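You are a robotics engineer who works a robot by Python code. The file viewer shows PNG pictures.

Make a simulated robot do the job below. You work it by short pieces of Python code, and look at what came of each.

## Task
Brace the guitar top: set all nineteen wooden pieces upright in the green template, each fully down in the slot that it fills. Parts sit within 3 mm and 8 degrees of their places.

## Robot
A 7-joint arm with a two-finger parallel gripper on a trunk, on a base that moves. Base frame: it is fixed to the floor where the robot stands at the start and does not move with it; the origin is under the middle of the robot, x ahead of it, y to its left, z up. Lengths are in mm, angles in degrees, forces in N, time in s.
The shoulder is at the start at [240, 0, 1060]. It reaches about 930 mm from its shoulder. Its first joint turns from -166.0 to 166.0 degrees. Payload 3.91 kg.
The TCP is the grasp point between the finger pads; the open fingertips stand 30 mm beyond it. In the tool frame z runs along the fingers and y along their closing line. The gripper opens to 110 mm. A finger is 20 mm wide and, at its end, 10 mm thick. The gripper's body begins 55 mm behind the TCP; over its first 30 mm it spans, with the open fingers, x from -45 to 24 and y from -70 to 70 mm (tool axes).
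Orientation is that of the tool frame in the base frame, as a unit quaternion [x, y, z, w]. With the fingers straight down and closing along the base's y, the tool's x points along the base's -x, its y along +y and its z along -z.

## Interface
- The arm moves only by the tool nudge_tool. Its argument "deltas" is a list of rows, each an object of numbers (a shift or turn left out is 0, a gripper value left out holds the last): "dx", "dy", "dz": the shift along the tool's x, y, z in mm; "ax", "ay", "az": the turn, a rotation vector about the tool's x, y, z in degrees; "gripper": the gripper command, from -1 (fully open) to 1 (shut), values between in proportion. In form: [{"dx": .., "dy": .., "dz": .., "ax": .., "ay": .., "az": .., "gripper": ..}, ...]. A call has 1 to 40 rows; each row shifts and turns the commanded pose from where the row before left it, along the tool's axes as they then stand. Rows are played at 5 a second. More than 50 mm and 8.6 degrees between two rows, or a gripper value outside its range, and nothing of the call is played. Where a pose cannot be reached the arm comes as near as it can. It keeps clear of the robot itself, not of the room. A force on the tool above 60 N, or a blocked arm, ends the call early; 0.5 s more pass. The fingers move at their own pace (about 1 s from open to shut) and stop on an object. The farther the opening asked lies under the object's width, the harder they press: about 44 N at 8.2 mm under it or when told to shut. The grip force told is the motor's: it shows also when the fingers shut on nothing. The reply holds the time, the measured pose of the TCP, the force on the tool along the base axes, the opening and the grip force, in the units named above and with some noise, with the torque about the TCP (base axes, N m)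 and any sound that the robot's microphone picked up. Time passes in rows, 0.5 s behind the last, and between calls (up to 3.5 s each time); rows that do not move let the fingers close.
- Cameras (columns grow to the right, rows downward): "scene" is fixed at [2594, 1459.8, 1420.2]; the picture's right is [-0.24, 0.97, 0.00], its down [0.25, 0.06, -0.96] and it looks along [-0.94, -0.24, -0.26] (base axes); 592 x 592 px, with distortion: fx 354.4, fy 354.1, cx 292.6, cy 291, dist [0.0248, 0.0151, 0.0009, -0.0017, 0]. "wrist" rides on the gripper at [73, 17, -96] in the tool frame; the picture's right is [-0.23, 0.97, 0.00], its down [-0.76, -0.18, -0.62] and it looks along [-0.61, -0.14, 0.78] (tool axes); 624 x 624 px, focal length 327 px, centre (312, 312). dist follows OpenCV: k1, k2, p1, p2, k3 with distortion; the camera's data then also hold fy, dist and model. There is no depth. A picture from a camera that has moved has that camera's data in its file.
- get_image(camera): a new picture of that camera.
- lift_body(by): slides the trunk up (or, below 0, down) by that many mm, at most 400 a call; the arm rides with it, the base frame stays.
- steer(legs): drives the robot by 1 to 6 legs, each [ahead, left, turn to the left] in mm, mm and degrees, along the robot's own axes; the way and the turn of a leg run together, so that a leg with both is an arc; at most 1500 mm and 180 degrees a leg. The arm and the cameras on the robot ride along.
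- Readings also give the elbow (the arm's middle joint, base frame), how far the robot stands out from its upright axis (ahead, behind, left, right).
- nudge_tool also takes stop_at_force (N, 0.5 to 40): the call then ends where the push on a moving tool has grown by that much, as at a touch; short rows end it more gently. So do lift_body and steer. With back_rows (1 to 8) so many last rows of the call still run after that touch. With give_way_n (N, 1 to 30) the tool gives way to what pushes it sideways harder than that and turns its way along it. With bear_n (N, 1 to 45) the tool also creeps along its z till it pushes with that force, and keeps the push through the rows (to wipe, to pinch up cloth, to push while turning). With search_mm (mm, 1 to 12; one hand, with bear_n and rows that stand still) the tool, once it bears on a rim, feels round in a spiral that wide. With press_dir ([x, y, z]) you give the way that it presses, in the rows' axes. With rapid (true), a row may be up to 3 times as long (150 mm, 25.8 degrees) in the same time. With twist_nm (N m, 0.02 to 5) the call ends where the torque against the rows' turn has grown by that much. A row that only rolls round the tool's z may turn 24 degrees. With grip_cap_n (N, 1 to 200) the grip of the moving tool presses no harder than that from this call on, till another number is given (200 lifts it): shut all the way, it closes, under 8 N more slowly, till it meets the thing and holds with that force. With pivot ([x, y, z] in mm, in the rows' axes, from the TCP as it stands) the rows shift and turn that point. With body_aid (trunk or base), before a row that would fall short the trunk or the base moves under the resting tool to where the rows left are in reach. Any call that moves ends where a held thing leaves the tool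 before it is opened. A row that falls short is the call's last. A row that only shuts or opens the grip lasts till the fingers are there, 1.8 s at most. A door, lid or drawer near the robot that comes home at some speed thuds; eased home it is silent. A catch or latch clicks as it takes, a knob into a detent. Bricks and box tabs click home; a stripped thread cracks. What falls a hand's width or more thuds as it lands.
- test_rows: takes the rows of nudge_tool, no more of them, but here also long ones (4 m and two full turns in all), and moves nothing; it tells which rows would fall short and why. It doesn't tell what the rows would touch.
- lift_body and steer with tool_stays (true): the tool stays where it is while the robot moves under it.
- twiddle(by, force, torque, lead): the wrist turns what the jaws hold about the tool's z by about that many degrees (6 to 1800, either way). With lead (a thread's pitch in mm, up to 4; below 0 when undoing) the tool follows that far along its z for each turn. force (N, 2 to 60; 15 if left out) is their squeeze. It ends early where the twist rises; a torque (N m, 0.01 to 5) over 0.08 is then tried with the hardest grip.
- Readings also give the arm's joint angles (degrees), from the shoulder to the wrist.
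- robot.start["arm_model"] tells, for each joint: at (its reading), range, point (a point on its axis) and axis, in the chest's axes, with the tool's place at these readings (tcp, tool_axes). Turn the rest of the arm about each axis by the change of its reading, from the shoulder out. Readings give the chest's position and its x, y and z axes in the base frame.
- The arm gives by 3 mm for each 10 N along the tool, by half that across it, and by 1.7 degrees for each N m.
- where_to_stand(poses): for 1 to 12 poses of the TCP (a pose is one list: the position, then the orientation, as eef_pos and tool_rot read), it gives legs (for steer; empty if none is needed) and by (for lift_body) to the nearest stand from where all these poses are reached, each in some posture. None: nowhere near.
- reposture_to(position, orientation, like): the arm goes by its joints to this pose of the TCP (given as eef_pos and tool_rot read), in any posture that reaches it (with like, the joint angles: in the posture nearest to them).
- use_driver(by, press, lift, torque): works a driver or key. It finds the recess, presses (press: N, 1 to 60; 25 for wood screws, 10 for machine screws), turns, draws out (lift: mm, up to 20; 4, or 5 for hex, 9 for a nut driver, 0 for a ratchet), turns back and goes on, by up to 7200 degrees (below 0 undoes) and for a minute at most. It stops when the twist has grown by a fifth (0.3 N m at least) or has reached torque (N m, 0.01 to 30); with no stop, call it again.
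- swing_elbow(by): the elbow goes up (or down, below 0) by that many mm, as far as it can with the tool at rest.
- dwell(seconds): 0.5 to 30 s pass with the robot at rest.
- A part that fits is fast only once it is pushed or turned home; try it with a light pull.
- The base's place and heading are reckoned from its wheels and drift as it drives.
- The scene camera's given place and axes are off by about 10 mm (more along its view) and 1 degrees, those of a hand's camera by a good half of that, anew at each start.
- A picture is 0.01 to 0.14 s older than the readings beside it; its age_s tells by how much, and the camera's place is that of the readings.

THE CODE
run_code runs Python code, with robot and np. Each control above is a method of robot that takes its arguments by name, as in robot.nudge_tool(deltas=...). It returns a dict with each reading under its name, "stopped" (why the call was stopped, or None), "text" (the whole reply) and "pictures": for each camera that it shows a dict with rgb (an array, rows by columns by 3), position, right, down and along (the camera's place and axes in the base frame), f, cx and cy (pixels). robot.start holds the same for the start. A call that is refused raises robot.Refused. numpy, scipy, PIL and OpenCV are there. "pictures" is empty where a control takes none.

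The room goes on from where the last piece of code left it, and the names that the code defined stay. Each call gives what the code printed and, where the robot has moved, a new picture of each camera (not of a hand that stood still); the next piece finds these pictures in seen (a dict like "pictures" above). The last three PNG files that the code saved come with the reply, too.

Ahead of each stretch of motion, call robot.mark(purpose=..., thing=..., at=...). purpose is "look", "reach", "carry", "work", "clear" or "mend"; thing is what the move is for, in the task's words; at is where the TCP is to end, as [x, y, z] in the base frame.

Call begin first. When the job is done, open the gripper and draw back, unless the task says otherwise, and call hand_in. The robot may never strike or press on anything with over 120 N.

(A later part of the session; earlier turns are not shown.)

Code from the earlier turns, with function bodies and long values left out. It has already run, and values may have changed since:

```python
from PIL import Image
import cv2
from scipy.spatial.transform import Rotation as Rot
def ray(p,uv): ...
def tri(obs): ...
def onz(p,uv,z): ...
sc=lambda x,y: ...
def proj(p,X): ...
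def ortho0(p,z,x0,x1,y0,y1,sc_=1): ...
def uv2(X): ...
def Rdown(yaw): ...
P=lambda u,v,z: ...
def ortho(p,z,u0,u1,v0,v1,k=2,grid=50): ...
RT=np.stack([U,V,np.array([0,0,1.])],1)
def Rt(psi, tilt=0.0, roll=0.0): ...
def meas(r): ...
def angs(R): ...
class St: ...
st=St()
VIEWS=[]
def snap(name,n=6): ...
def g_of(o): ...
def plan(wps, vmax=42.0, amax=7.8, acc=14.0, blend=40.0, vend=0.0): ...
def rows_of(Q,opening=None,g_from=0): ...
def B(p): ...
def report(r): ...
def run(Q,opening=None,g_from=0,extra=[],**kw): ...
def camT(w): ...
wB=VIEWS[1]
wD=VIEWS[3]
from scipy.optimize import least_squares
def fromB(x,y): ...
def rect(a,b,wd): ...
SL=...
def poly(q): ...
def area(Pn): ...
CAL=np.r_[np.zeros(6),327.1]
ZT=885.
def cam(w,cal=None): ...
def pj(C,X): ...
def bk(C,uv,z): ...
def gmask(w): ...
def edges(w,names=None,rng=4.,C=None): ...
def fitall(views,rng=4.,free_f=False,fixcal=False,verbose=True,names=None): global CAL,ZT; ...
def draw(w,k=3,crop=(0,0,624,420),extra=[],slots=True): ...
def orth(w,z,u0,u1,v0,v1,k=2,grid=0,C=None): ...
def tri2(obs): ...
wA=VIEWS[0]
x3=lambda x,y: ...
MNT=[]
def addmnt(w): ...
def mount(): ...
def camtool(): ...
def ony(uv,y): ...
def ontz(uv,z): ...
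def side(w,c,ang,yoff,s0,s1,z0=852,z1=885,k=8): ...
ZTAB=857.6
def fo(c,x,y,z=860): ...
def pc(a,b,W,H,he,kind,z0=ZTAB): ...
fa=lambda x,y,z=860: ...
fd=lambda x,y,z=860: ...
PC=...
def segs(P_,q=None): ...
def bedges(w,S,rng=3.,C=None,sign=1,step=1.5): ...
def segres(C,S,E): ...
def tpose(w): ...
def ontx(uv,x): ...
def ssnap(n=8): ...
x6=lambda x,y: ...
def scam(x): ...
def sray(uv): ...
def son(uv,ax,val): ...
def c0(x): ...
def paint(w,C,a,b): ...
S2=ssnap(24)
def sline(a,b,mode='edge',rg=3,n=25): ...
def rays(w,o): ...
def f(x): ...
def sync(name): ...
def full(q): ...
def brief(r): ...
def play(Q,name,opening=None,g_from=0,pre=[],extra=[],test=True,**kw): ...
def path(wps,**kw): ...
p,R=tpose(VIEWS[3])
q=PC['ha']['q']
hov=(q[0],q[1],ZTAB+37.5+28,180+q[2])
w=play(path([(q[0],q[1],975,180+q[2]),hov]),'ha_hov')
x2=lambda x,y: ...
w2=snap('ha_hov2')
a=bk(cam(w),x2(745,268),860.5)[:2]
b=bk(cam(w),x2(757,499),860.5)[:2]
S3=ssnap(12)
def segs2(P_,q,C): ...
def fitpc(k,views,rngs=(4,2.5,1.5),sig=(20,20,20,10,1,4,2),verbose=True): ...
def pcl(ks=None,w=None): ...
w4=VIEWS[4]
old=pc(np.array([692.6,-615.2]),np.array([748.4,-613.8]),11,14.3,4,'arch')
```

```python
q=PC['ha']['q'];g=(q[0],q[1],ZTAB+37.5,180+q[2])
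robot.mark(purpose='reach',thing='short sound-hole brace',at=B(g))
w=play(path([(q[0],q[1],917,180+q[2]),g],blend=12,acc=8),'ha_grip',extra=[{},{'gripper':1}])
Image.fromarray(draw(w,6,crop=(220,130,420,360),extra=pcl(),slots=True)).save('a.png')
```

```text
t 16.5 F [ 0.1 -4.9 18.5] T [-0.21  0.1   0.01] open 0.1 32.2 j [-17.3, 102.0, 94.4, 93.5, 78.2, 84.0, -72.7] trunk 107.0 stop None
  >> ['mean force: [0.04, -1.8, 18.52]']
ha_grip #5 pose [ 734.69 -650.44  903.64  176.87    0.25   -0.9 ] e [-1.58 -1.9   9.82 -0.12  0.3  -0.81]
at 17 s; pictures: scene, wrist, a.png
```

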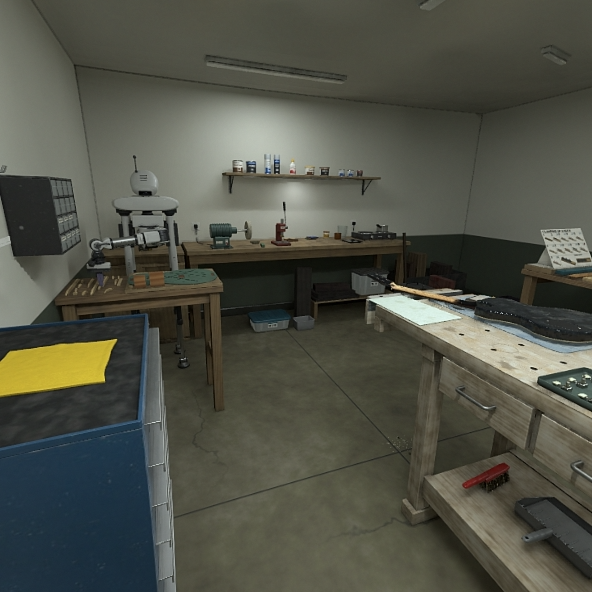

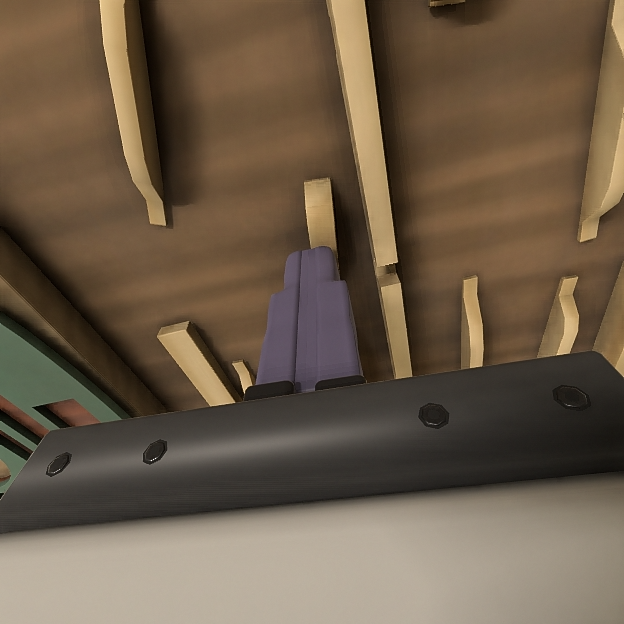

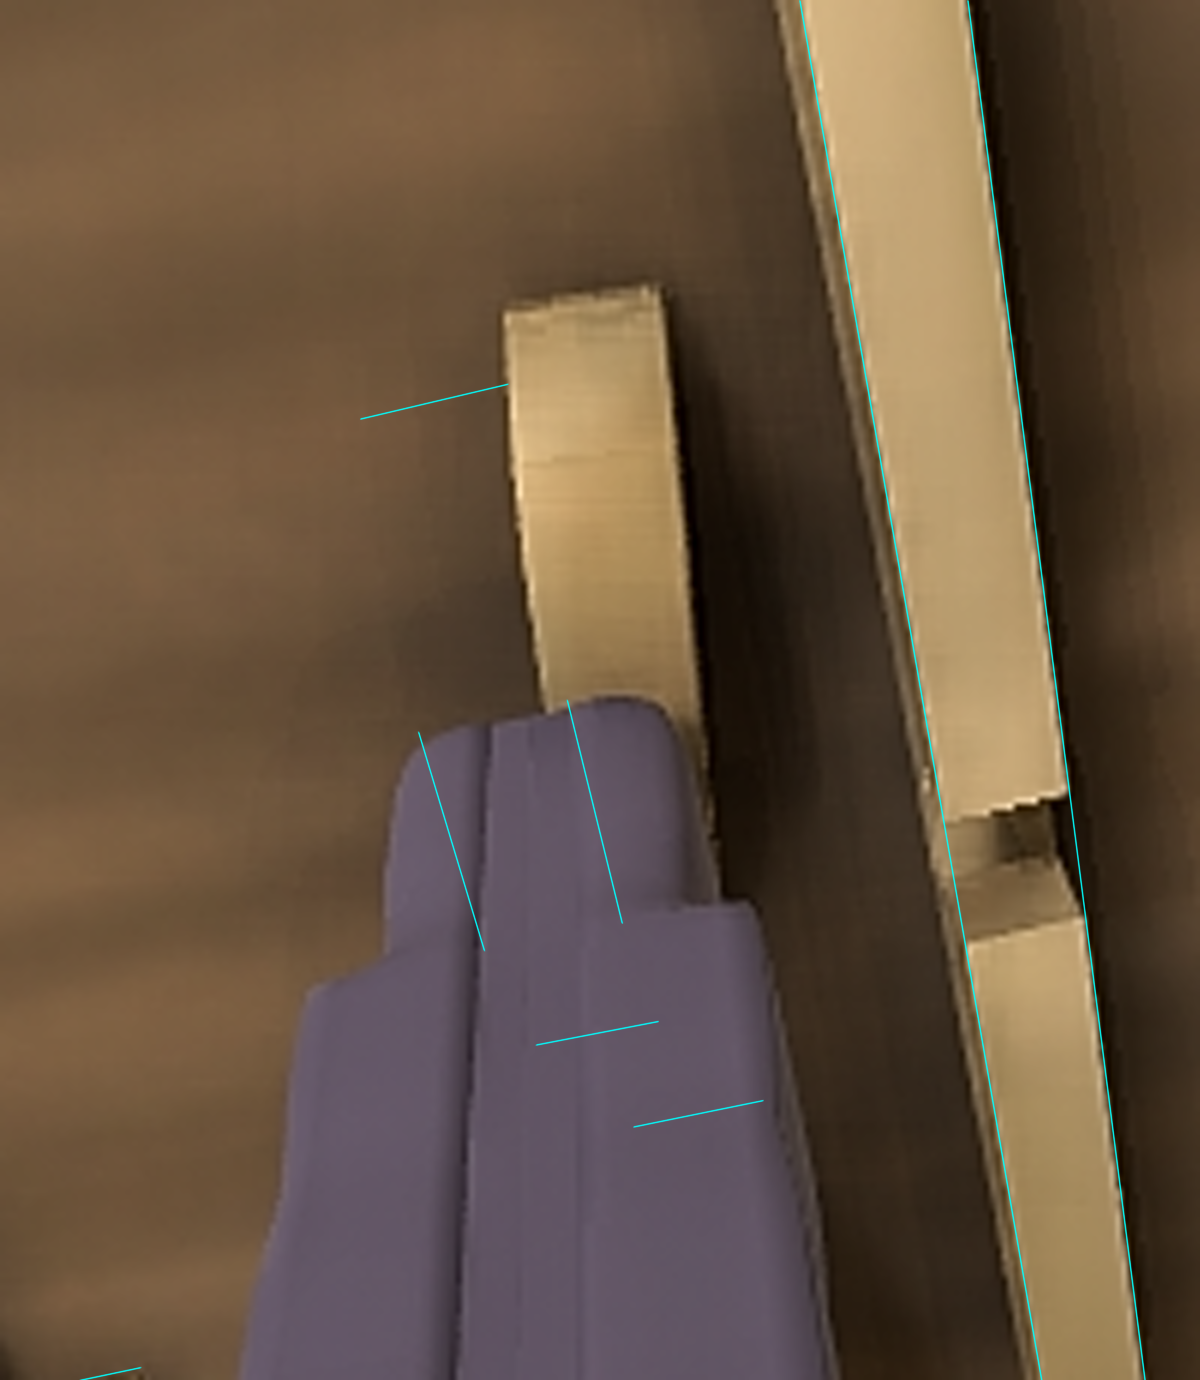

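```python
w5=VIEWS[5]
a=bk(cam(w5),(220+(582+.5)/6-.5,130+(298+.5)/6-.5),ZTAB)[:2];b=bk(cam(w5),(220+(620+.5)/6-.5,130+(680+.5)/6-.5),ZTAB+14.2)[:2];print(a,b)
e=(a-b)/np.linalg.norm(a-b);c=a-e*27.7;ang=np.degrees(np.arctan2(e[1],e[0]));print(c,ang)
PC['ha']['q'][:3]=[c[0],c[1],ang]
st.e=VIEWS[4]['x']-VIEWS[4]['cmd']
robot.mark(purpose='mend',thing='short sound-hole brace',at=B((c[0],c[1]+1,915)))
Q=path([(736,-648,913,176.6),(c[0],c[1]+1,916,180+ang)],blend=4,acc=8)
w=play(Q,'ha_hov3',opening=18,g_from=len(Q)-1,extra=[{},{}])
fitpc('ha',[w],rngs=(6,3,1.5),sig=(20,20,20,.2,.2,.3,.3))
Image.fromarray(draw(w,6,crop=(220,130,420,360),extra=pcl(),slots=True)).save('a.png')
```

```text
[ 767.39467143 -661.70997459] [ 745.77650919 -657.99933392]
[ 740.09391772 -657.02394781] -9.739601939728253
t 18.0 F [ 0.2  0.3 -0.5] T [-0.02  0.    0.  ] open 17.9 0.1 j [-15.8, 102.7, 93.6, 91.3, 77.3, 86.2, -65.9] trunk 107.0 stop None
  >> ['mean force: [0.1, -0.26, -0.48]']
ha_hov3 #6 pose [ 739.85 -655.46  916.08  170.79   -0.01   -0.1 ] e [-0.4   1.1   1.36  0.14  0.05 -0.01]
ha [ 741.07 -655.11   -9.36   55.05   10.84   14.21    3.03] [36] 0.18
at 18 s; pictures: scene, wrist, a.png
```

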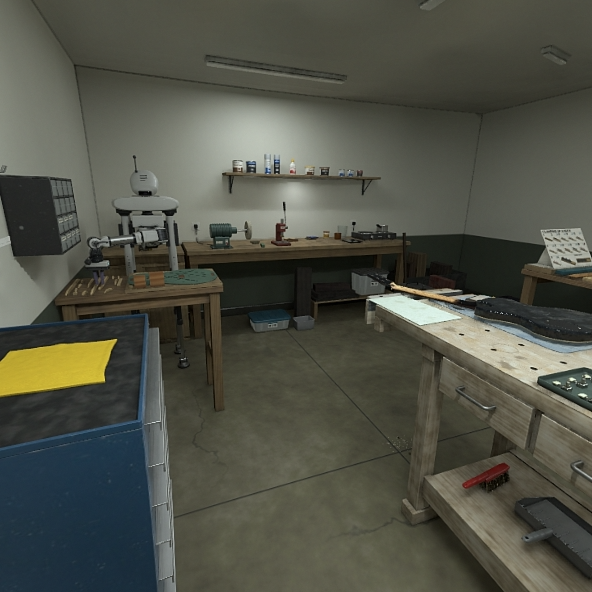

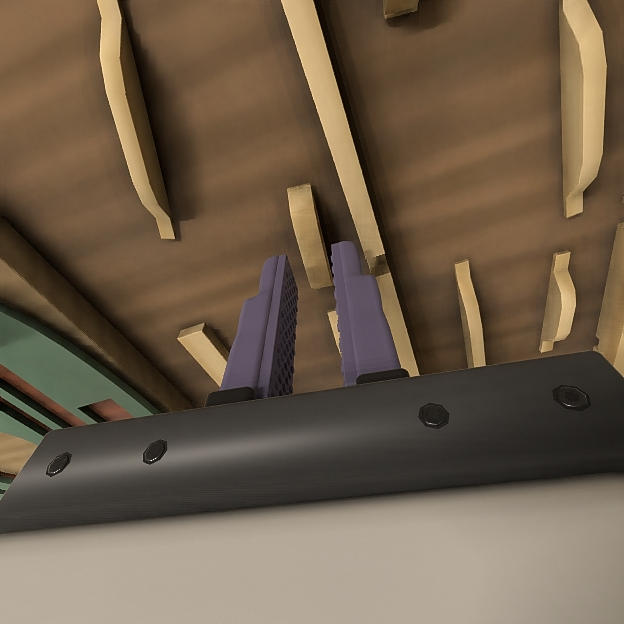

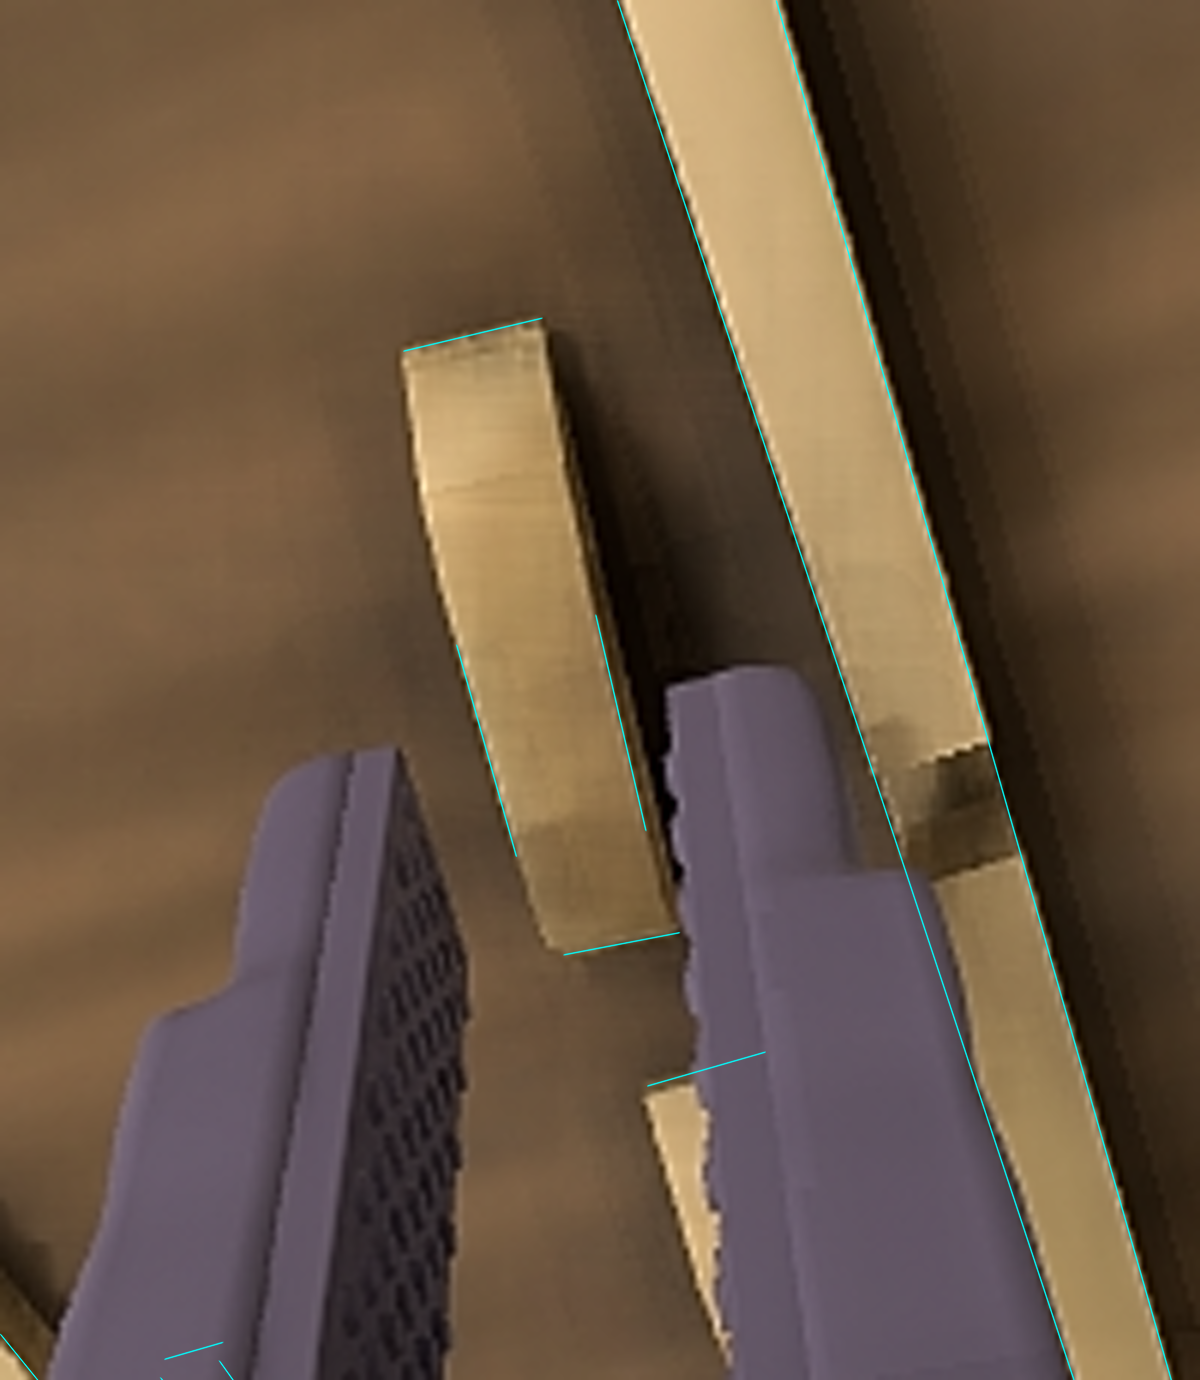

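```python
q=PC['ha']['q'];g=(q[0],q[1]+.4,ZTAB+38,180+q[2])
robot.mark(purpose='reach',thing='short sound-hole brace',at=B(g))
w=play(path([(g[0],g[1],911,g[3]),g],blend=3,acc=5,vmax=5,amax=1),'ha_grip',extra=[{},{'gripper':1}],stop_at_force=6)
fitpc('ha',[w],rngs=(3,1.5),sig=(20,20,2,.2,.2,.3,.3))
Image.fromarray(draw(w,6,crop=(220,130,420,360),extra=pcl(),slots=True)).save('a.png')
```

```text
t 20.0 F [-0.5  0.2  0.9] T [ 0.01  0.01 -0.03] open 9.8 44.4 j [-15.8, 101.2, 95.1, 91.6, 78.8, 84.6, -65.6] trunk 107.0 stop None
  >> ['mean force: [0.12, -0.13, 0.2]']
ha_grip #7 pose [ 740.9  -655.06  894.89  170.42    0.03    0.03] e [-0.58  0.75  0.65 -0.08  0.08  0.02]
ha [ 740.47 -654.93   -8.07   55.05   10.84   14.21    3.03] [10] 0.41
at 20 s; pictures: scene, wrist, a.png
```

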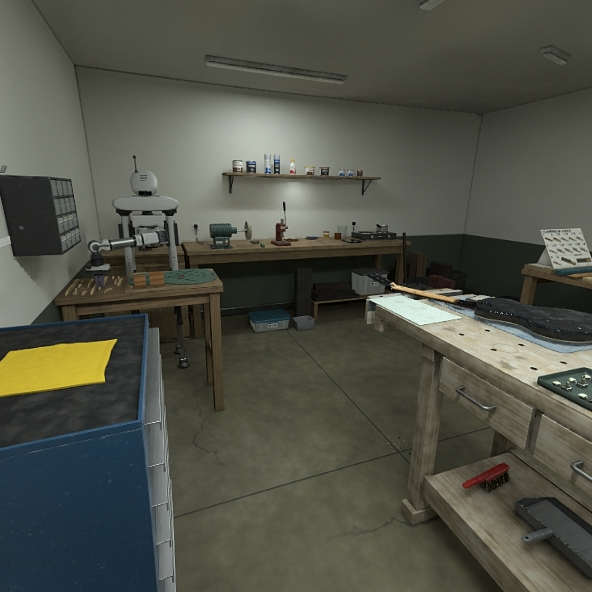

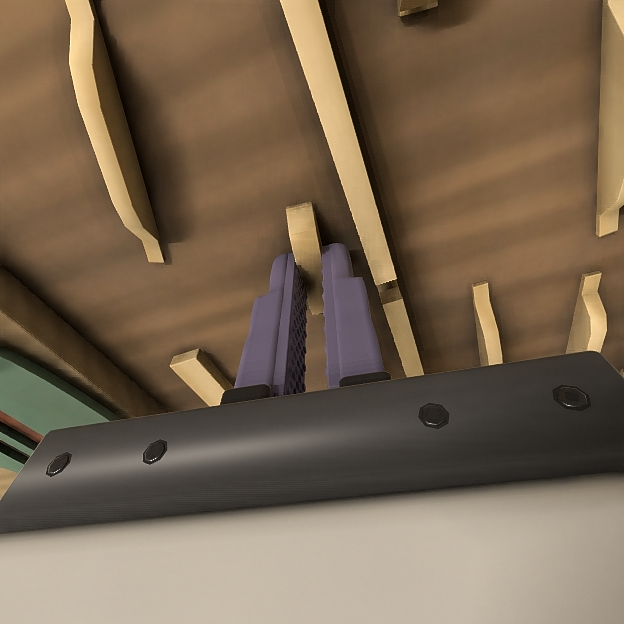

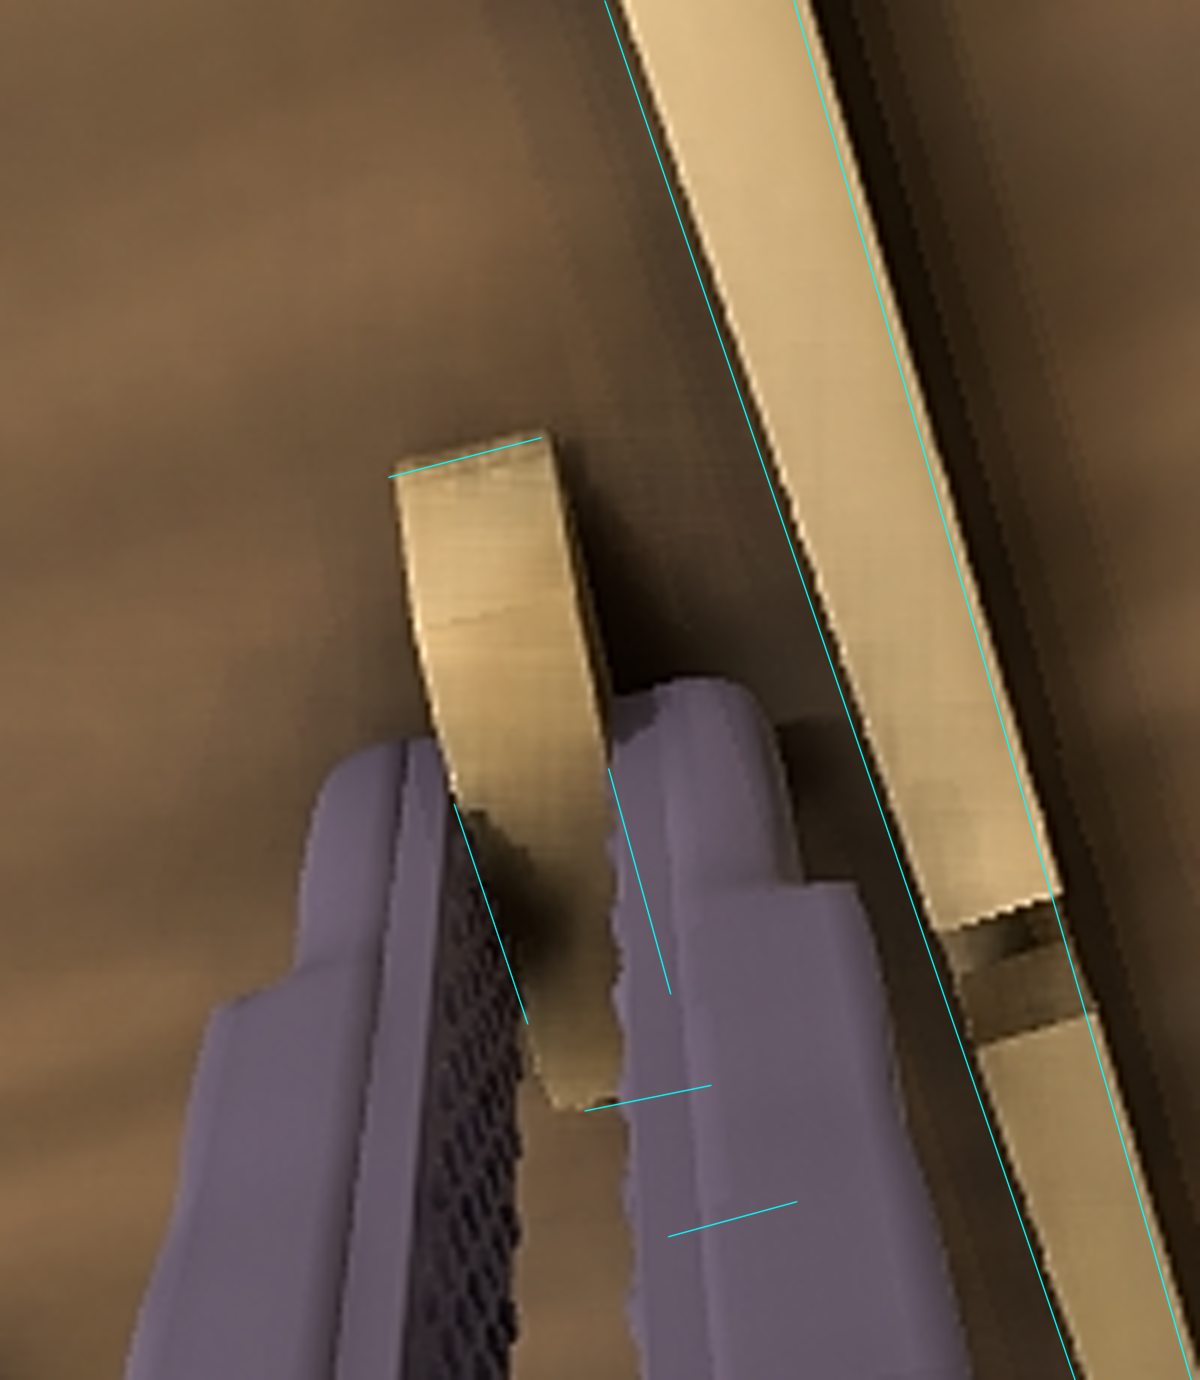

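```python
print(st.r['pictures'].keys())
for p_ in [st.r['pictures'].get('wrist'),seen['wrist'],VIEWS[-1],robot.get_image(camera='wrist')['pictures']['wrist']]:
    if p_ is not None: print(p_['position'],p_['right'],p_['along'],p_['age_s'])
print(np.round(MNT,2))
# lateral offset of fixed pieces in each picture
for w in VIEWS:
    o=[]
    for k in ('XA','fLa','t2','flat','fSb','fLb'):
        P_=PC[k];C=cam(w);S=segs2(P_,P_['q'],C);E=bedges(w,S,3)
        if len(E)<20: continue
        f=lambda x:np.r_[segres(C,S+np.array([[x[0],x[1],0]]*2+[[0,0,0]]),E),x*.3]
        o.append((k,least_squares(f,np.zeros(2),loss='soft_l1',f_scale=.3).x.round(2).tolist()))
    print(w['name'],o)
```

```text
dict_keys([])
[1057.3  -77.5  990.2] [ 0.2304 -0.9731 -0.0002] [-0.6069 -0.1435 -0.7817] 0.075
[1057.3  -77.5  990.2] [ 0.2304 -0.9731 -0.0002] [-0.6069 -0.1435 -0.7817] 0.075
[1057.3  -77.5  990.2] [ 0.2304 -0.9731 -0.0002] [-0.6069 -0.1435 -0.7817] 0.075
[[ 72.94  17.61 -95.69 -27.55 -34.45  98.75]
 [ 73.78  17.18 -95.38 -27.25 -34.52  98.75]
 [ 73.78  17.45 -95.05 -27.7  -34.56  98.69]
 [ 73.31  16.59 -94.8  -27.54 -34.54  98.72]
 [ 73.2   15.4  -94.8  -27.49 -34.51  98.76]
 [ 73.59  17.51 -95.1  -27.36 -34.51  98.63]
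 [ 71.15  17.75 -95.49 -27.46 -34.85  98.75]
 [ 72.1   17.18 -96.1  -27.56 -34.48  98.8 ]
 [ 71.85  17.94 -95.1  -27.34 -34.61  98.6 ]]
A [('XA', [-0.0, -0.1]), ('fLa', [0.0, -0.04]), ('t2', [0.01, -0.07]), ('flat', [0.35, -0.25]), ('fLb', [0.26, -0.12])]
B [('XA', [0.01, 0.45]), ('flat', [-0.36, 0.08])]
C []
D [('XA', [0.0, 0.31]), ('fLa', [-1.07, 0.48]), ('t2', [-0.18, 0.03]), ('flat', [-0.5, 0.37]), ('fSb', [0.08, 0.04]), ('fLb', [-0.02, 0.01])]
ha_hov [('XA', [-0.0, -0.19]), ('fLa', [0.02, -0.0]), ('t2', [0.28, 0.03]), ('flat', [0.39, -0.03]), ('fSb', [-1.24, 0.06])]
ha_grip [('XA', [0.0, 0.04]), ('fLa', [-1.09, 0.39]), ('flat', [-0.69, 0.45]), ('fLb', [0.07, 0.16])]
ha_hov3 [('XA', [-0.0, -0.21]), ('fLa', [-0.61, 0.42]), ('t2', [-0.8, -0.55]), ('flat', [-0.4, 0.31]), ('fSb', [-1.11, -0.43]), ('fLb', [0.13, -0.61])]
ha_grip [('XA', [-0.01, -0.73]), ('fLa', [-0.89, -0.33]), ('flat', [-0.59, -0.61])]
at 20 s; pictures: none, as the robot has not moved
```

```python
st.zb=st.x[2]-ZTAB
s_=SL['h1'];tg=(s_[0],s_[1],ZT+3.5+st.zb,89.15)
robot.mark(purpose='carry',thing='short sound-hole brace',at=B((tg[0],tg[1],tg[2]-8)))
x=st.x
w=play(path([(x[0],x[1],958,x[3]),(tg[0],tg[1],958,tg[3]),tg],blend=[35,25]),'h1_hov')
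Image.fromarray(draw(w,3,extra=[],slots=True)).save('a.png')
Image.fromarray(draw(w,8,crop=(240,170,400,330),slots=True)).save('b.png')
```

```text
t 23.5 F [ 0.4  0.5 -0.1] T [0.   0.   0.02] open 9.8 43.6 j [-54.0, 96.0, 83.8, 110.0, 82.4, 93.6, 33.8] trunk 107.0 stop None
h1_hov #8 pose [ 731.76 -391.58  924.03   89.15   -0.06    0.15] e [ 0.75  1.16  0.5  -0.08  0.02  0.17]
at 23 s; pictures: scene, wrist, a.png, b.png
```

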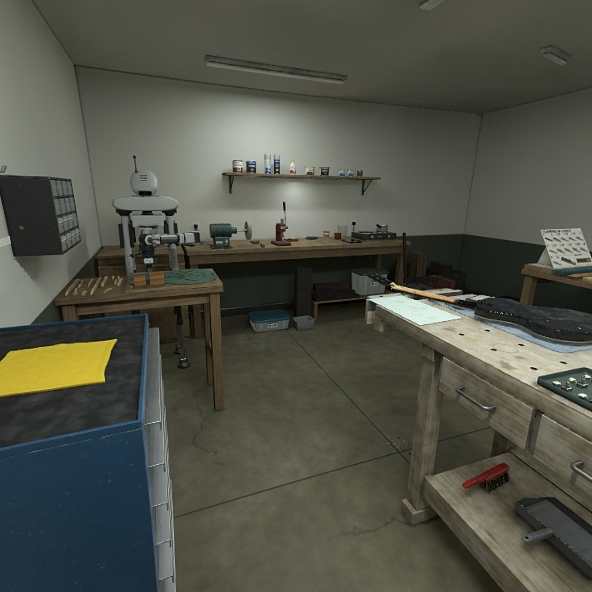

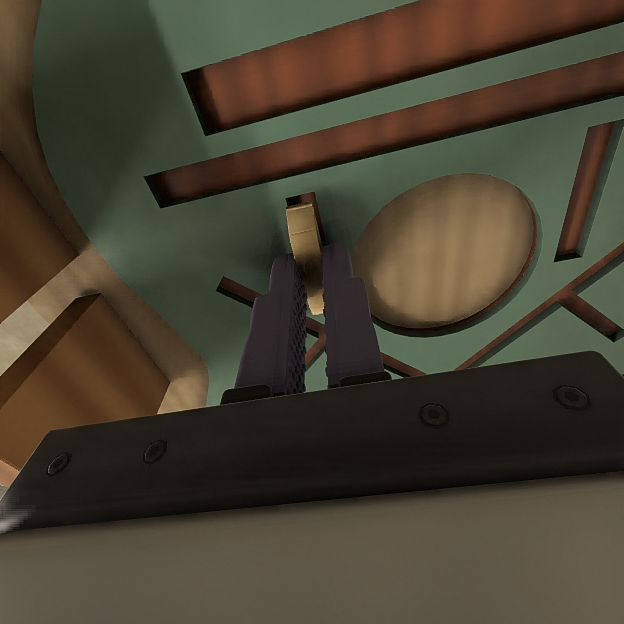

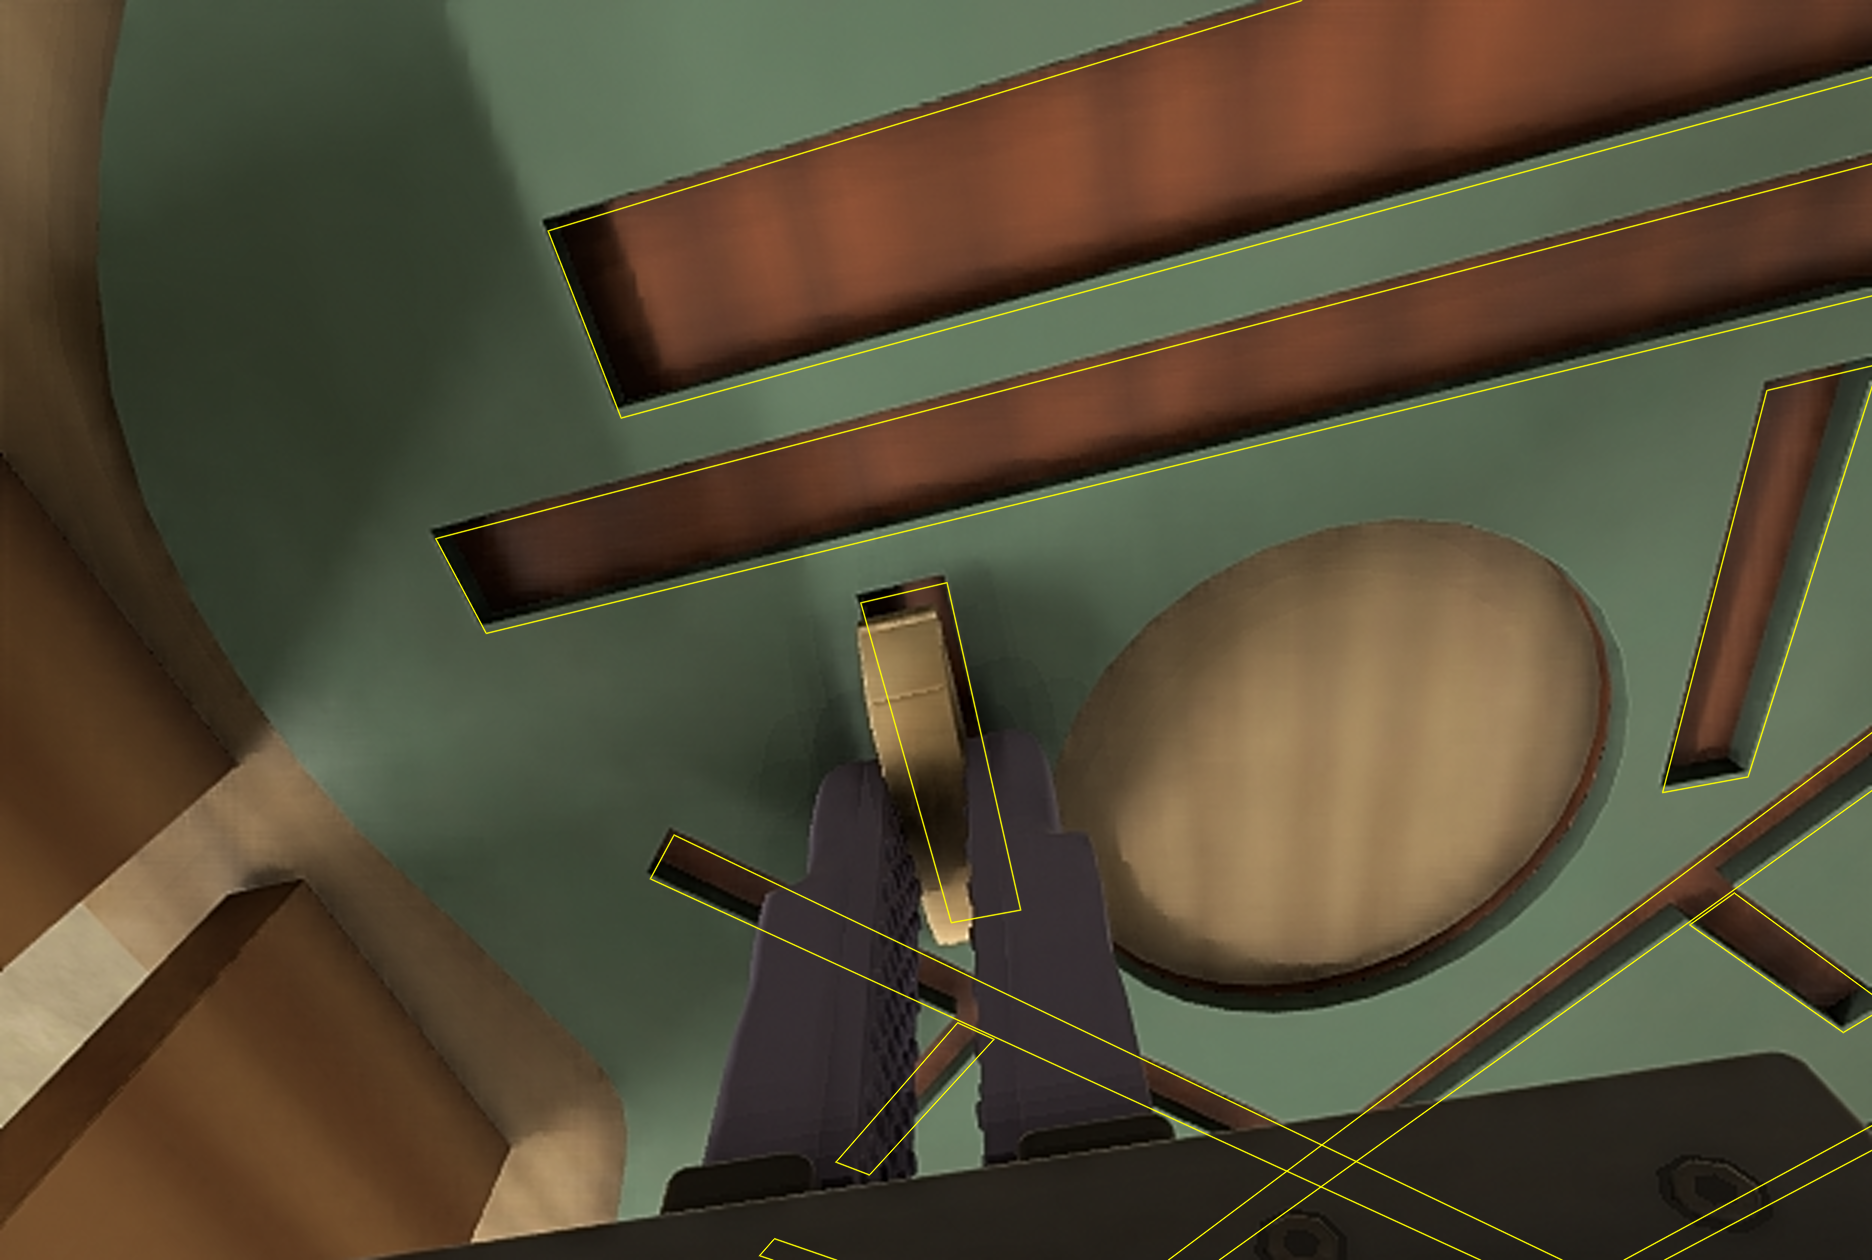

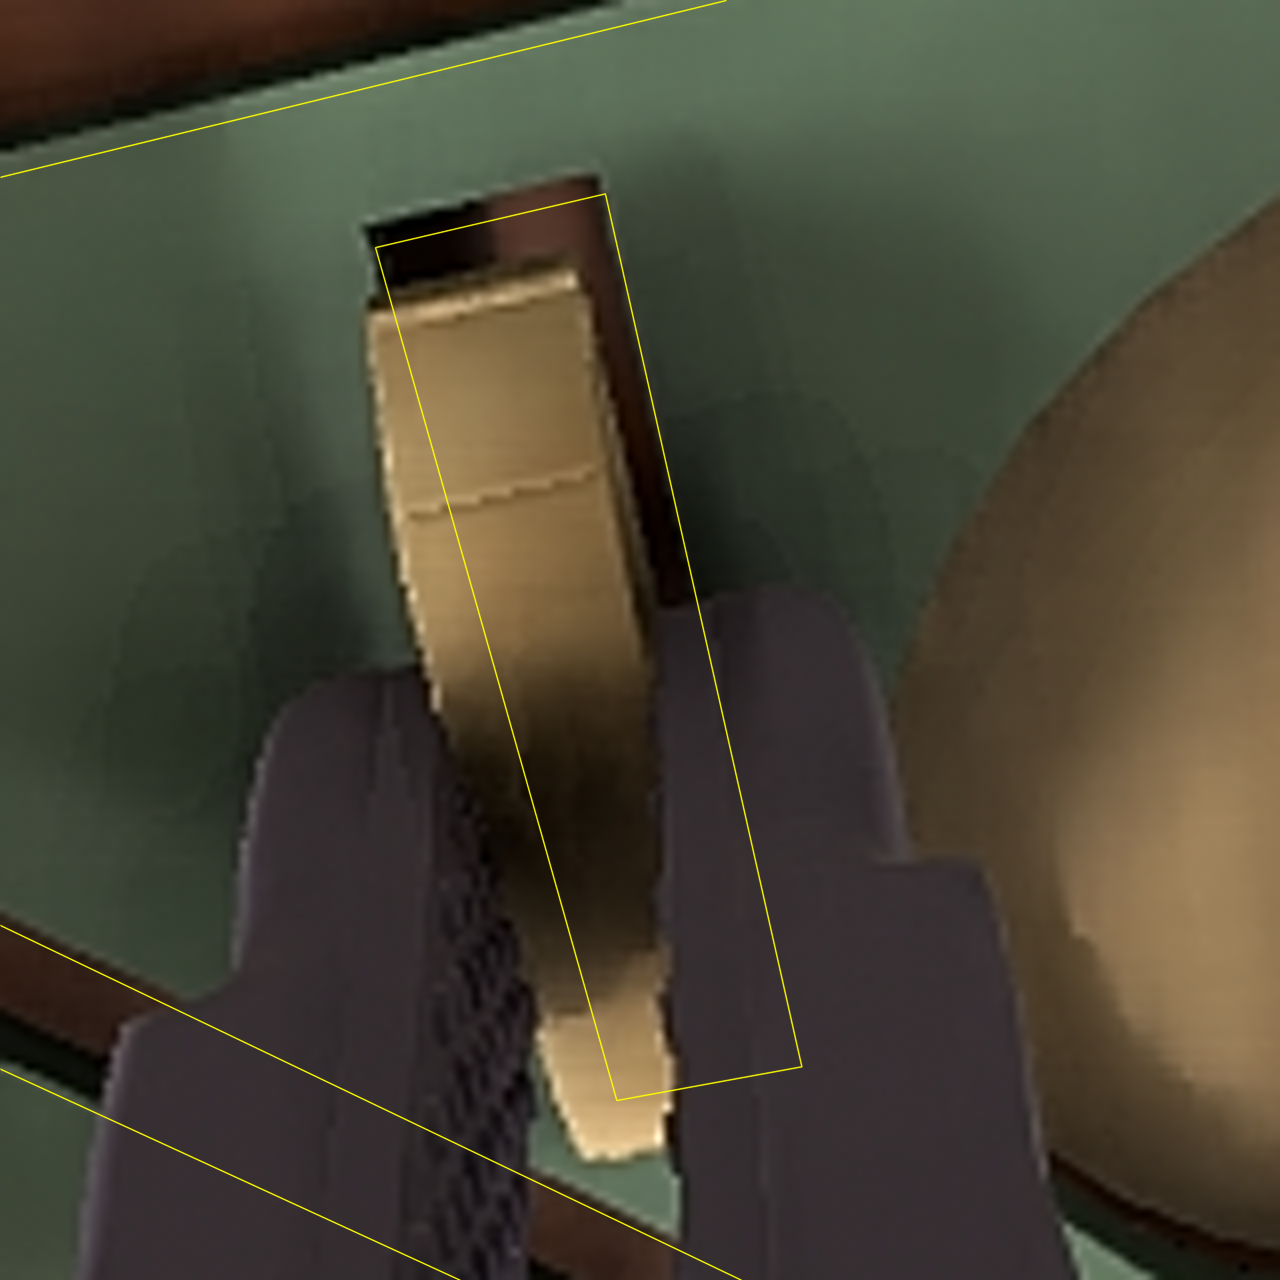

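```python
def cam(w,cal=None,d=None):
    cal=CAL if cal is None else cal
    if '_c' not in w: w['_c']=camT(w)
    c,M=w['_c'];d=w.get('d',np.zeros(6)) if d is None else d
    M=Rot.from_rotvec(d[3:],degrees=True).as_matrix()@M
    return c+d[:3]+M@cal[:3],M@Rot.from_rotvec(cal[3:6],degrees=True).as_matrix(),cal[6]
def boxpts(x,y,z): return np.array([[a,b,c] for a in x for b in y for c in z],float)
def hullfill(m,C,X):
    c,M,f=C
    if ((X-c)@M)[:,2].min()<5: return
    cv2.fillConvexPoly(m,cv2.convexHull(np.clip(pj(C,X),-3000,3000).round().astype(np.int32)),1)
def pcbox(q,z0,H,mar=0.5):
    X=boxpts((-q[3]/2-mar,q[3]/2+mar),(-q[4]/2-mar,q[4]/2+mar),(0,H))
    return Rot.from_euler('z',q[2],degrees=True).apply(X)+np.r_[q[:2],z0]
def chunks(q,n=None):
    n=max(1,int(q[3]/30));e=np.array([np.cos(np.radians(q[2])),np.sin(np.radians(q[2]))])
    return [np.r_[q[:2]+e*q[3]*((i+.5)/n-.5),q[2],q[3]/n,q[4]] for i in range(n)]
def gmask(w):
    if '_m2' in w: return w['_m2']
    m=np.zeros((624,624),np.uint8);o=w['r']['opening']/2+.6;C=camtool()
    for sg in(1,-1):
        hullfill(m,C,boxpts((-10,11.5),(sg*o,sg*(o+10)),(0,30)));hullfill(m,C,boxpts((-10,11.5),(sg*o,sg*(o+14.5)),(-50,2.5)));hullfill(m,C,boxpts((-12,14),(sg*o,sg*(o+17)),(-55,-38)))
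    cv2.fillPoly(m,[np.array([(0,500),(48,428),(600,349),(624,380),(624,624),(0,624)])],1)
    m=cv2.dilate(m,np.ones((5,5),np.uint8));w['_m2']=m;return m
def fullmask(w):
    m=np.zeros((624,624),np.uint8)
    for q,H in w.get('placed',[]):
        for q2 in chunks(q): hullfill(m,cam(w),pcbox(q2,ZT-1,H-3.5,0))
    if w.get('held') is not None:
        h=w['held']
        for q2 in chunks(np.r_[h['dx'],0,0,h['L'],h['W']]):
            X=pcbox(q2,0,h['H'],1.);X[:,2]=h['zb']-X[:,2];hullfill(m,camtool(),X)
    return cv2.dilate(m,np.ones((5,5),np.uint8))|gmask(w)
_edges0=edges
def edges(w,names=None,rng=4.,C=None):
    g=gmask(w);w['_m2']=fullmask(w)
    try: return _edges0(w,[k for k in SL if k not in w.get('filled',[])],rng,C)
    finally: w['_m2']=g
def pack(Ev,idx): return (np.array([idx[e[0]] for e in Ev],int),np.array([e[1] for e in Ev],int),np.array([e[2:4] for e in Ev]).reshape(-1,2),np.array([e[4] for e in Ev]))
def eres(C,zt,PP,Dv):
    ki,si,uv,s_=Dv;X=bk(C,uv,zt)[:,:2];a=PP[ki,si];b=PP[ki,(si+1)%4];e=b-a;e/=np.linalg.norm(e,axis=1,keepdims=True)
    return ((X-a)[:,0]*e[:,1]-(X-a)[:,1]*e[:,0])*s_
PSIG=np.array([.7,.7,.7,.1,.1,.1])
def locate(w,rngs=(6,3,2),verbose=True):
    keys=list(SL);idx={k:i for i,k in enumerate(keys)};PP=np.array([poly(SL[k]) for k in keys]);d=w.get('d',np.zeros(6))
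    for rg in rngs:
        Dv=pack(edges(w,rng=rg),idx)
        if len(Dv[0])<20: print('too few edges');return
        sol=least_squares(lambda d:np.r_[eres(cam(w,d=d),ZT,PP,Dv),d/PSIG*.8],d,loss='soft_l1',f_scale=.3);d=sol.x;w['d']=d
    J=sol.jac;sd=np.sqrt(np.diag(np.linalg.inv(J.T@J)))*.6
    if verbose: print('locate',w['name'],d.round(2),'n',len(Dv[0]),'res',round(float(np.median(abs(sol.fun[:-6]))*1.48),2),'sd',sd.round(2))
def fitall(views,rng=2.5,fixcal=False):
    global CAL,ZT
    keys=list(SL);idx={k:i for i,k in enumerate(keys)};off=np.cumsum([0]+[len(SL[k]) for k in keys]);n=8+off[-1]
    D=[pack(edges(w,rng=rng),idx) for w in views]
    x0=np.r_[CAL,ZT,np.concatenate([SL[k] for k in keys]),np.concatenate([w.get('d',np.zeros(6)) for w in views])]
    def res(x,split=False):
        PP=np.array([poly(x[8+off[i]:8+off[i+1]]) for i in range(len(keys))])
        out=[eres(cam(w,x[:7],x[n+6*i:n+6*i+6]),x[7],PP,Dv) for i,(w,Dv) in enumerate(zip(views,D))]
        if split: return out
        o=np.concatenate(out);o=np.sign(o)*np.sqrt(2*.09*(np.sqrt(1+o*o/.09)-1))
        return np.r_[o,(x[:7]-x0[:7])*1e2 if fixcal else np.r_[x[:3]/6*.8,x[3:6]/.6*.8,(x[6]-327.1)*10],(x[8:n]-x0[8:n])*.02,(x[n:].reshape(-1,6)/PSIG*.8).ravel()]
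    sol=least_squares(res,x0,x_scale='jac',max_nfev=25);x=sol.x
    CAL=x[:7].copy();ZT=x[7]
    for i,k in enumerate(keys): SL[k]=x[8+off[i]:8+off[i+1]].copy()
    for i,w in enumerate(views): w['d']=x[n+6*i:n+6*i+6].copy()
    print('CAL',CAL.round(2),'ZT',round(ZT,2))
    for w,o in zip(views,res(x,True)): print('  ',w['name'],len(o),round(float(np.median(np.abs(o))*1.48),2),w['d'].round(2))
w8=VIEWS[8];w8['held']=dict(dx=0,L=55.3,W=11,H=14.2,zb=st.zb)
locate(w8);locate(w4)
CAL0=CAL.copy();CT0=camtool()
fitall(VIEWS[:5]+[w8]);fitall(VIEWS[:5]+[w8],2)
for k,q in SL.items(): print(k,q.round(2))
print(camtool()[0],CT0[0])
print([ontz(x3(*q),30) for q in [(1333,660),(1330,785),(565,827),(618,922),(840,768),(877,890),(1015,730)]])
```

```text
locate h1_hov [-0.29  1.04  0.3  -0.   -0.03  0.04] n 522 res 0.17 sd [0.17 0.09 0.08 0.04 0.05 0.02]
locate ha_hov [-0.9   0.3  -0.24 -0.01 -0.03  0.05] n 303 res 0.11 sd [0.35 0.28 0.38 0.06 0.06 0.06]
CAL [ -0.87  -0.99   1.27   0.21  -0.08  -0.02 327.11] ZT 883.13
   A 718 0.15 [-0.23  0.35  0.12 -0.    0.03 -0.04]
   B 2019 0.11 [-0.13 -0.58 -0.38  0.01 -0.03  0.01]
   C 1709 0.11 [ 0.14 -0.08 -0.07 -0.    0.01 -0.  ]
   D 980 0.14 [ 0.53 -0.51  0.16  0.04 -0.03 -0.02]
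   ha_hov 303 0.11 [-0.26  0.2  -0.1  -0.02 -0.01  0.01]
   h1_hov 522 0.13 [-0.04  0.62  0.28  0.03  0.01  0.04]
CAL [ -0.87  -1.02   1.33   0.21  -0.08  -0.02 327.11] ZT 883.05
   A 719 0.14 [-0.23  0.35  0.11  0.    0.03 -0.04]
   B 2018 0.11 [-0.14 -0.6  -0.38  0.01 -0.03  0.01]
   C 1709 0.11 [ 0.15 -0.07 -0.08 -0.01  0.01 -0.  ]
   D 982 0.15 [ 0.53 -0.51  0.17  0.05 -0.03 -0.02]
   ha_hov 303 0.12 [-0.26  0.2  -0.09 -0.02 -0.01  0.01]
   h1_hov 520 0.14 [-0.06  0.63  0.27  0.03  0.    0.04]
tail [678.98 -17.94  -0.88  77.19  17.25]
d1 [678.2  -70.01 -45.87  19.19  19.09]
d2 [ 676.78 -166.99  -45.95   19.09   19.11]
X1 [ 698.54 -257.34   44.17  366.23   10.21]
X2 [ 643.75 -247.71  -45.85  391.52   10.21]
f1 [ 812.66 -199.07  -45.79   64.78    7.99]
f2 [ 772.15 -250.64  -45.81   83.24    8.03]
f3 [ 540.39 -194.69 -135.85   65.26    8.16]
f4 [ 579.3  -247.6  -135.86   83.42    8.08]
s1 [ 755.81 -320.3    44.21   48.37    8.26]
s2 [ 593.47 -317.93  134.11   48.66    8.13]
h1 [ 730.57 -392.01  -90.84   57.25   12.19]
h2 [ 616.55 -390.31  -90.84   57.29   12.3 ]
trans [ 672.95 -434.14   -0.84  231.2    13.26]
flat [ 672.55 -458.14   -0.83  171.26   19.29]
neck [ 672.11 -489.17   -0.77   59.27   27.25]
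t1 [ 593.87 -100.9    44.15  119.23    8.3 ]
t2 [ 667.48 -127.07   44.18  188.61    8.23]
bridge [ 625.45 -193.66  643.53 -230.2   708.3  -231.15  727.39 -195.11]
[ 73.06345181  16.50123475 -93.51160439] [ 73.58716254  16.42395074 -93.80987917]
[array([10.9, 55.5, 30. ]), array([-8.3, 55.4, 30. ]), array([ 10.1, -54.5,  30. ]), array([ -8.1, -54.4,  30. ]), array([ 10.3, -12.1,  30. ]), array([-11.4, -12.6,  30. ]), array([10.4, 13. , 30. ])]
at 23 s; pictures: none, as the robot has not moved
```

```python
_c=camtool();CT=(_c[0]+np.array([0,-.45,0]),_c[1],_c[2])
def camtool(): return CT
def vpose(w):
    c,M,f=cam(w);R=Rot.from_matrix(M@CT[1].T);a=np.array(angs(R));a[0]=w['cmd'][3]+(a[0]-w['cmd'][3]+180)%360-180
    return np.r_[c-R.apply(CT[0]),a]
def sync(name,loc=False):
    w=snap(name);addmnt(w);w['cmd']=np.r_[st.p,st.a];w['filled']=list(FILLED);w['placed']=list(PLACED);w['held']=dict(st.held) if st.held else None
    if loc: locate(w)
    st.x=vpose(w);st.e=st.x-w['cmd'];st.w=w;w['x']=st.x.copy()
    print(name,'#%d'%(len(VIEWS)-1),'pose',st.x.round(2),'e',st.e.round(2));return w
FILLED=[];PLACED=[];st.held=w8['held']
def relocate():
    w=st.w;locate(w);st.x=vpose(w);st.e=st.x-w['cmd'];w['x']=st.x.copy();print('vis pose',st.x.round(2),'e',st.e.round(2))
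relocate()
z8=lambda x,y:(240+(x+.5)/8-.5,170+(y+.5)/8-.5)
print([bk(CT,z8(*q),st.zb-3.2).round(2) for q in [(369,313),(577,269),(600,1160)]])
z6=lambda x,y:(220+(x+.5)/6-.5,130+(y+.5)/6-.5)
print([bk(CT,z6(*q),st.zb).round(2) for q in [(395,464),(549,429)]],[bk(CT,z6(*q),st.zb-3.2).round(2) for q in [(394,487),(549,450)]])
print([bk(cam(w8),z8(*q),ZT).round(2) for q in [(361,228),(599,174)]],poly(SL['h1']).round(2))
```

```text
locate h1_hov [-0.05  0.64  0.28  0.03  0.01  0.04] n 520 res 0.14 sd [0.15 0.09 0.08 0.04 0.04 0.02]
vis pose [ 731.2  -390.89  924.34   89.19   -0.09    0.15] e [ 0.19  1.85  0.81 -0.04 -0.01  0.17]
[array([27.85, -5.16, 34.09]), array([27.65,  5.43, 34.09]), array([-27.65,  -5.98,  34.09])]
[array([27.45, -5.6 , 37.29]), array([27.4 ,  5.12, 37.29])] [array([27.08, -5.56, 34.09]), array([27.16,  5.07, 34.09])]
[array([ 736.4 , -420.61,  883.05]), array([ 723.85, -420.34,  883.05])] [[ 724.9  -363.3 ]
 [ 724.05 -420.54]
 [ 736.25 -420.72]
 [ 737.09 -363.48]]
at 23 s; pictures: none, as the robot has not moved
```

```python
def insert(name,tg,ztarget,force=4,step=1.5):
    # tg: full actual pose wanted above the slot; correct sideways, then go down
    tg=full(tg);c=tg-st.e;z0=st.p[2];z1=ztarget-st.e[2];e0=st.e.copy()
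    n=int(np.ceil((z0-z1)/step));Q=[np.r_[c[:2],z0-.3,c[3:]]]+[np.r_[c[:2],z,c[3:]] for z in np.linspace(z0,z1,n+1)[1:]]
    r=robot.nudge_tool(deltas=rows_of(np.array(Q)),stop_at_force=force);st.r=r
    st.p=Q[-1][:3].copy();st.a=Q[-1][3:].copy();st.R=Rt(*st.a);brief(r)
    w=sync(name,loc=True)
    if r['stopped']:
        Fz=r['contact_force'][2];st.p[2]=st.x[2]-e0[2]-Fz*.4;st.e=st.x-np.r_[st.p,st.a]
    print('bottom of piece below template top:',round(ZT-(st.x[2]-st.zb),2),'off target',(st.x-tg)[[0,1,3]].round(2))
    return w
s_=SL['h1']
w=insert('h1_in',(s_[0],s_[1]-.1,0,89.16),ZT-6.3+st.zb)
Image.fromarray(draw(w,8,crop=(240,170,400,330),slots=True)).save('b.png')
```

```text
t 25.9 F [-0.1 -0.9 -0.7] T [ 0.02 -0.01 -0.01] open 9.8 44.4 j [-54.0, 95.5, 84.7, 110.6, 83.1, 93.0, 33.3] trunk 107.0 stop stopped in row 8: the force on the tool changed by as much as was asked; the commanded pose now lies on the row's line, as far along as the tool got
  >> ["stopped in row 8: the force on the tool changed by as much as was asked; the commanded pose now lies on the row's line, as far along as the tool got"]
locate h1_in [ 0.44 -1.06 -0.57  0.11  0.06 -0.01] n 467 res 0.15 sd [0.18 0.1  0.08 0.05 0.05 0.02]
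h1_in #9 pose [ 729.56 -392.79  916.05   89.19   -0.04    0.18] e [-0.83  1.17  2.81 -0.01 -0.05  0.35]
bottom of piece below template top: 4.3 off target [-1.01 -0.68  0.03]
at 26 s; pictures: scene, wrist, b.png
```

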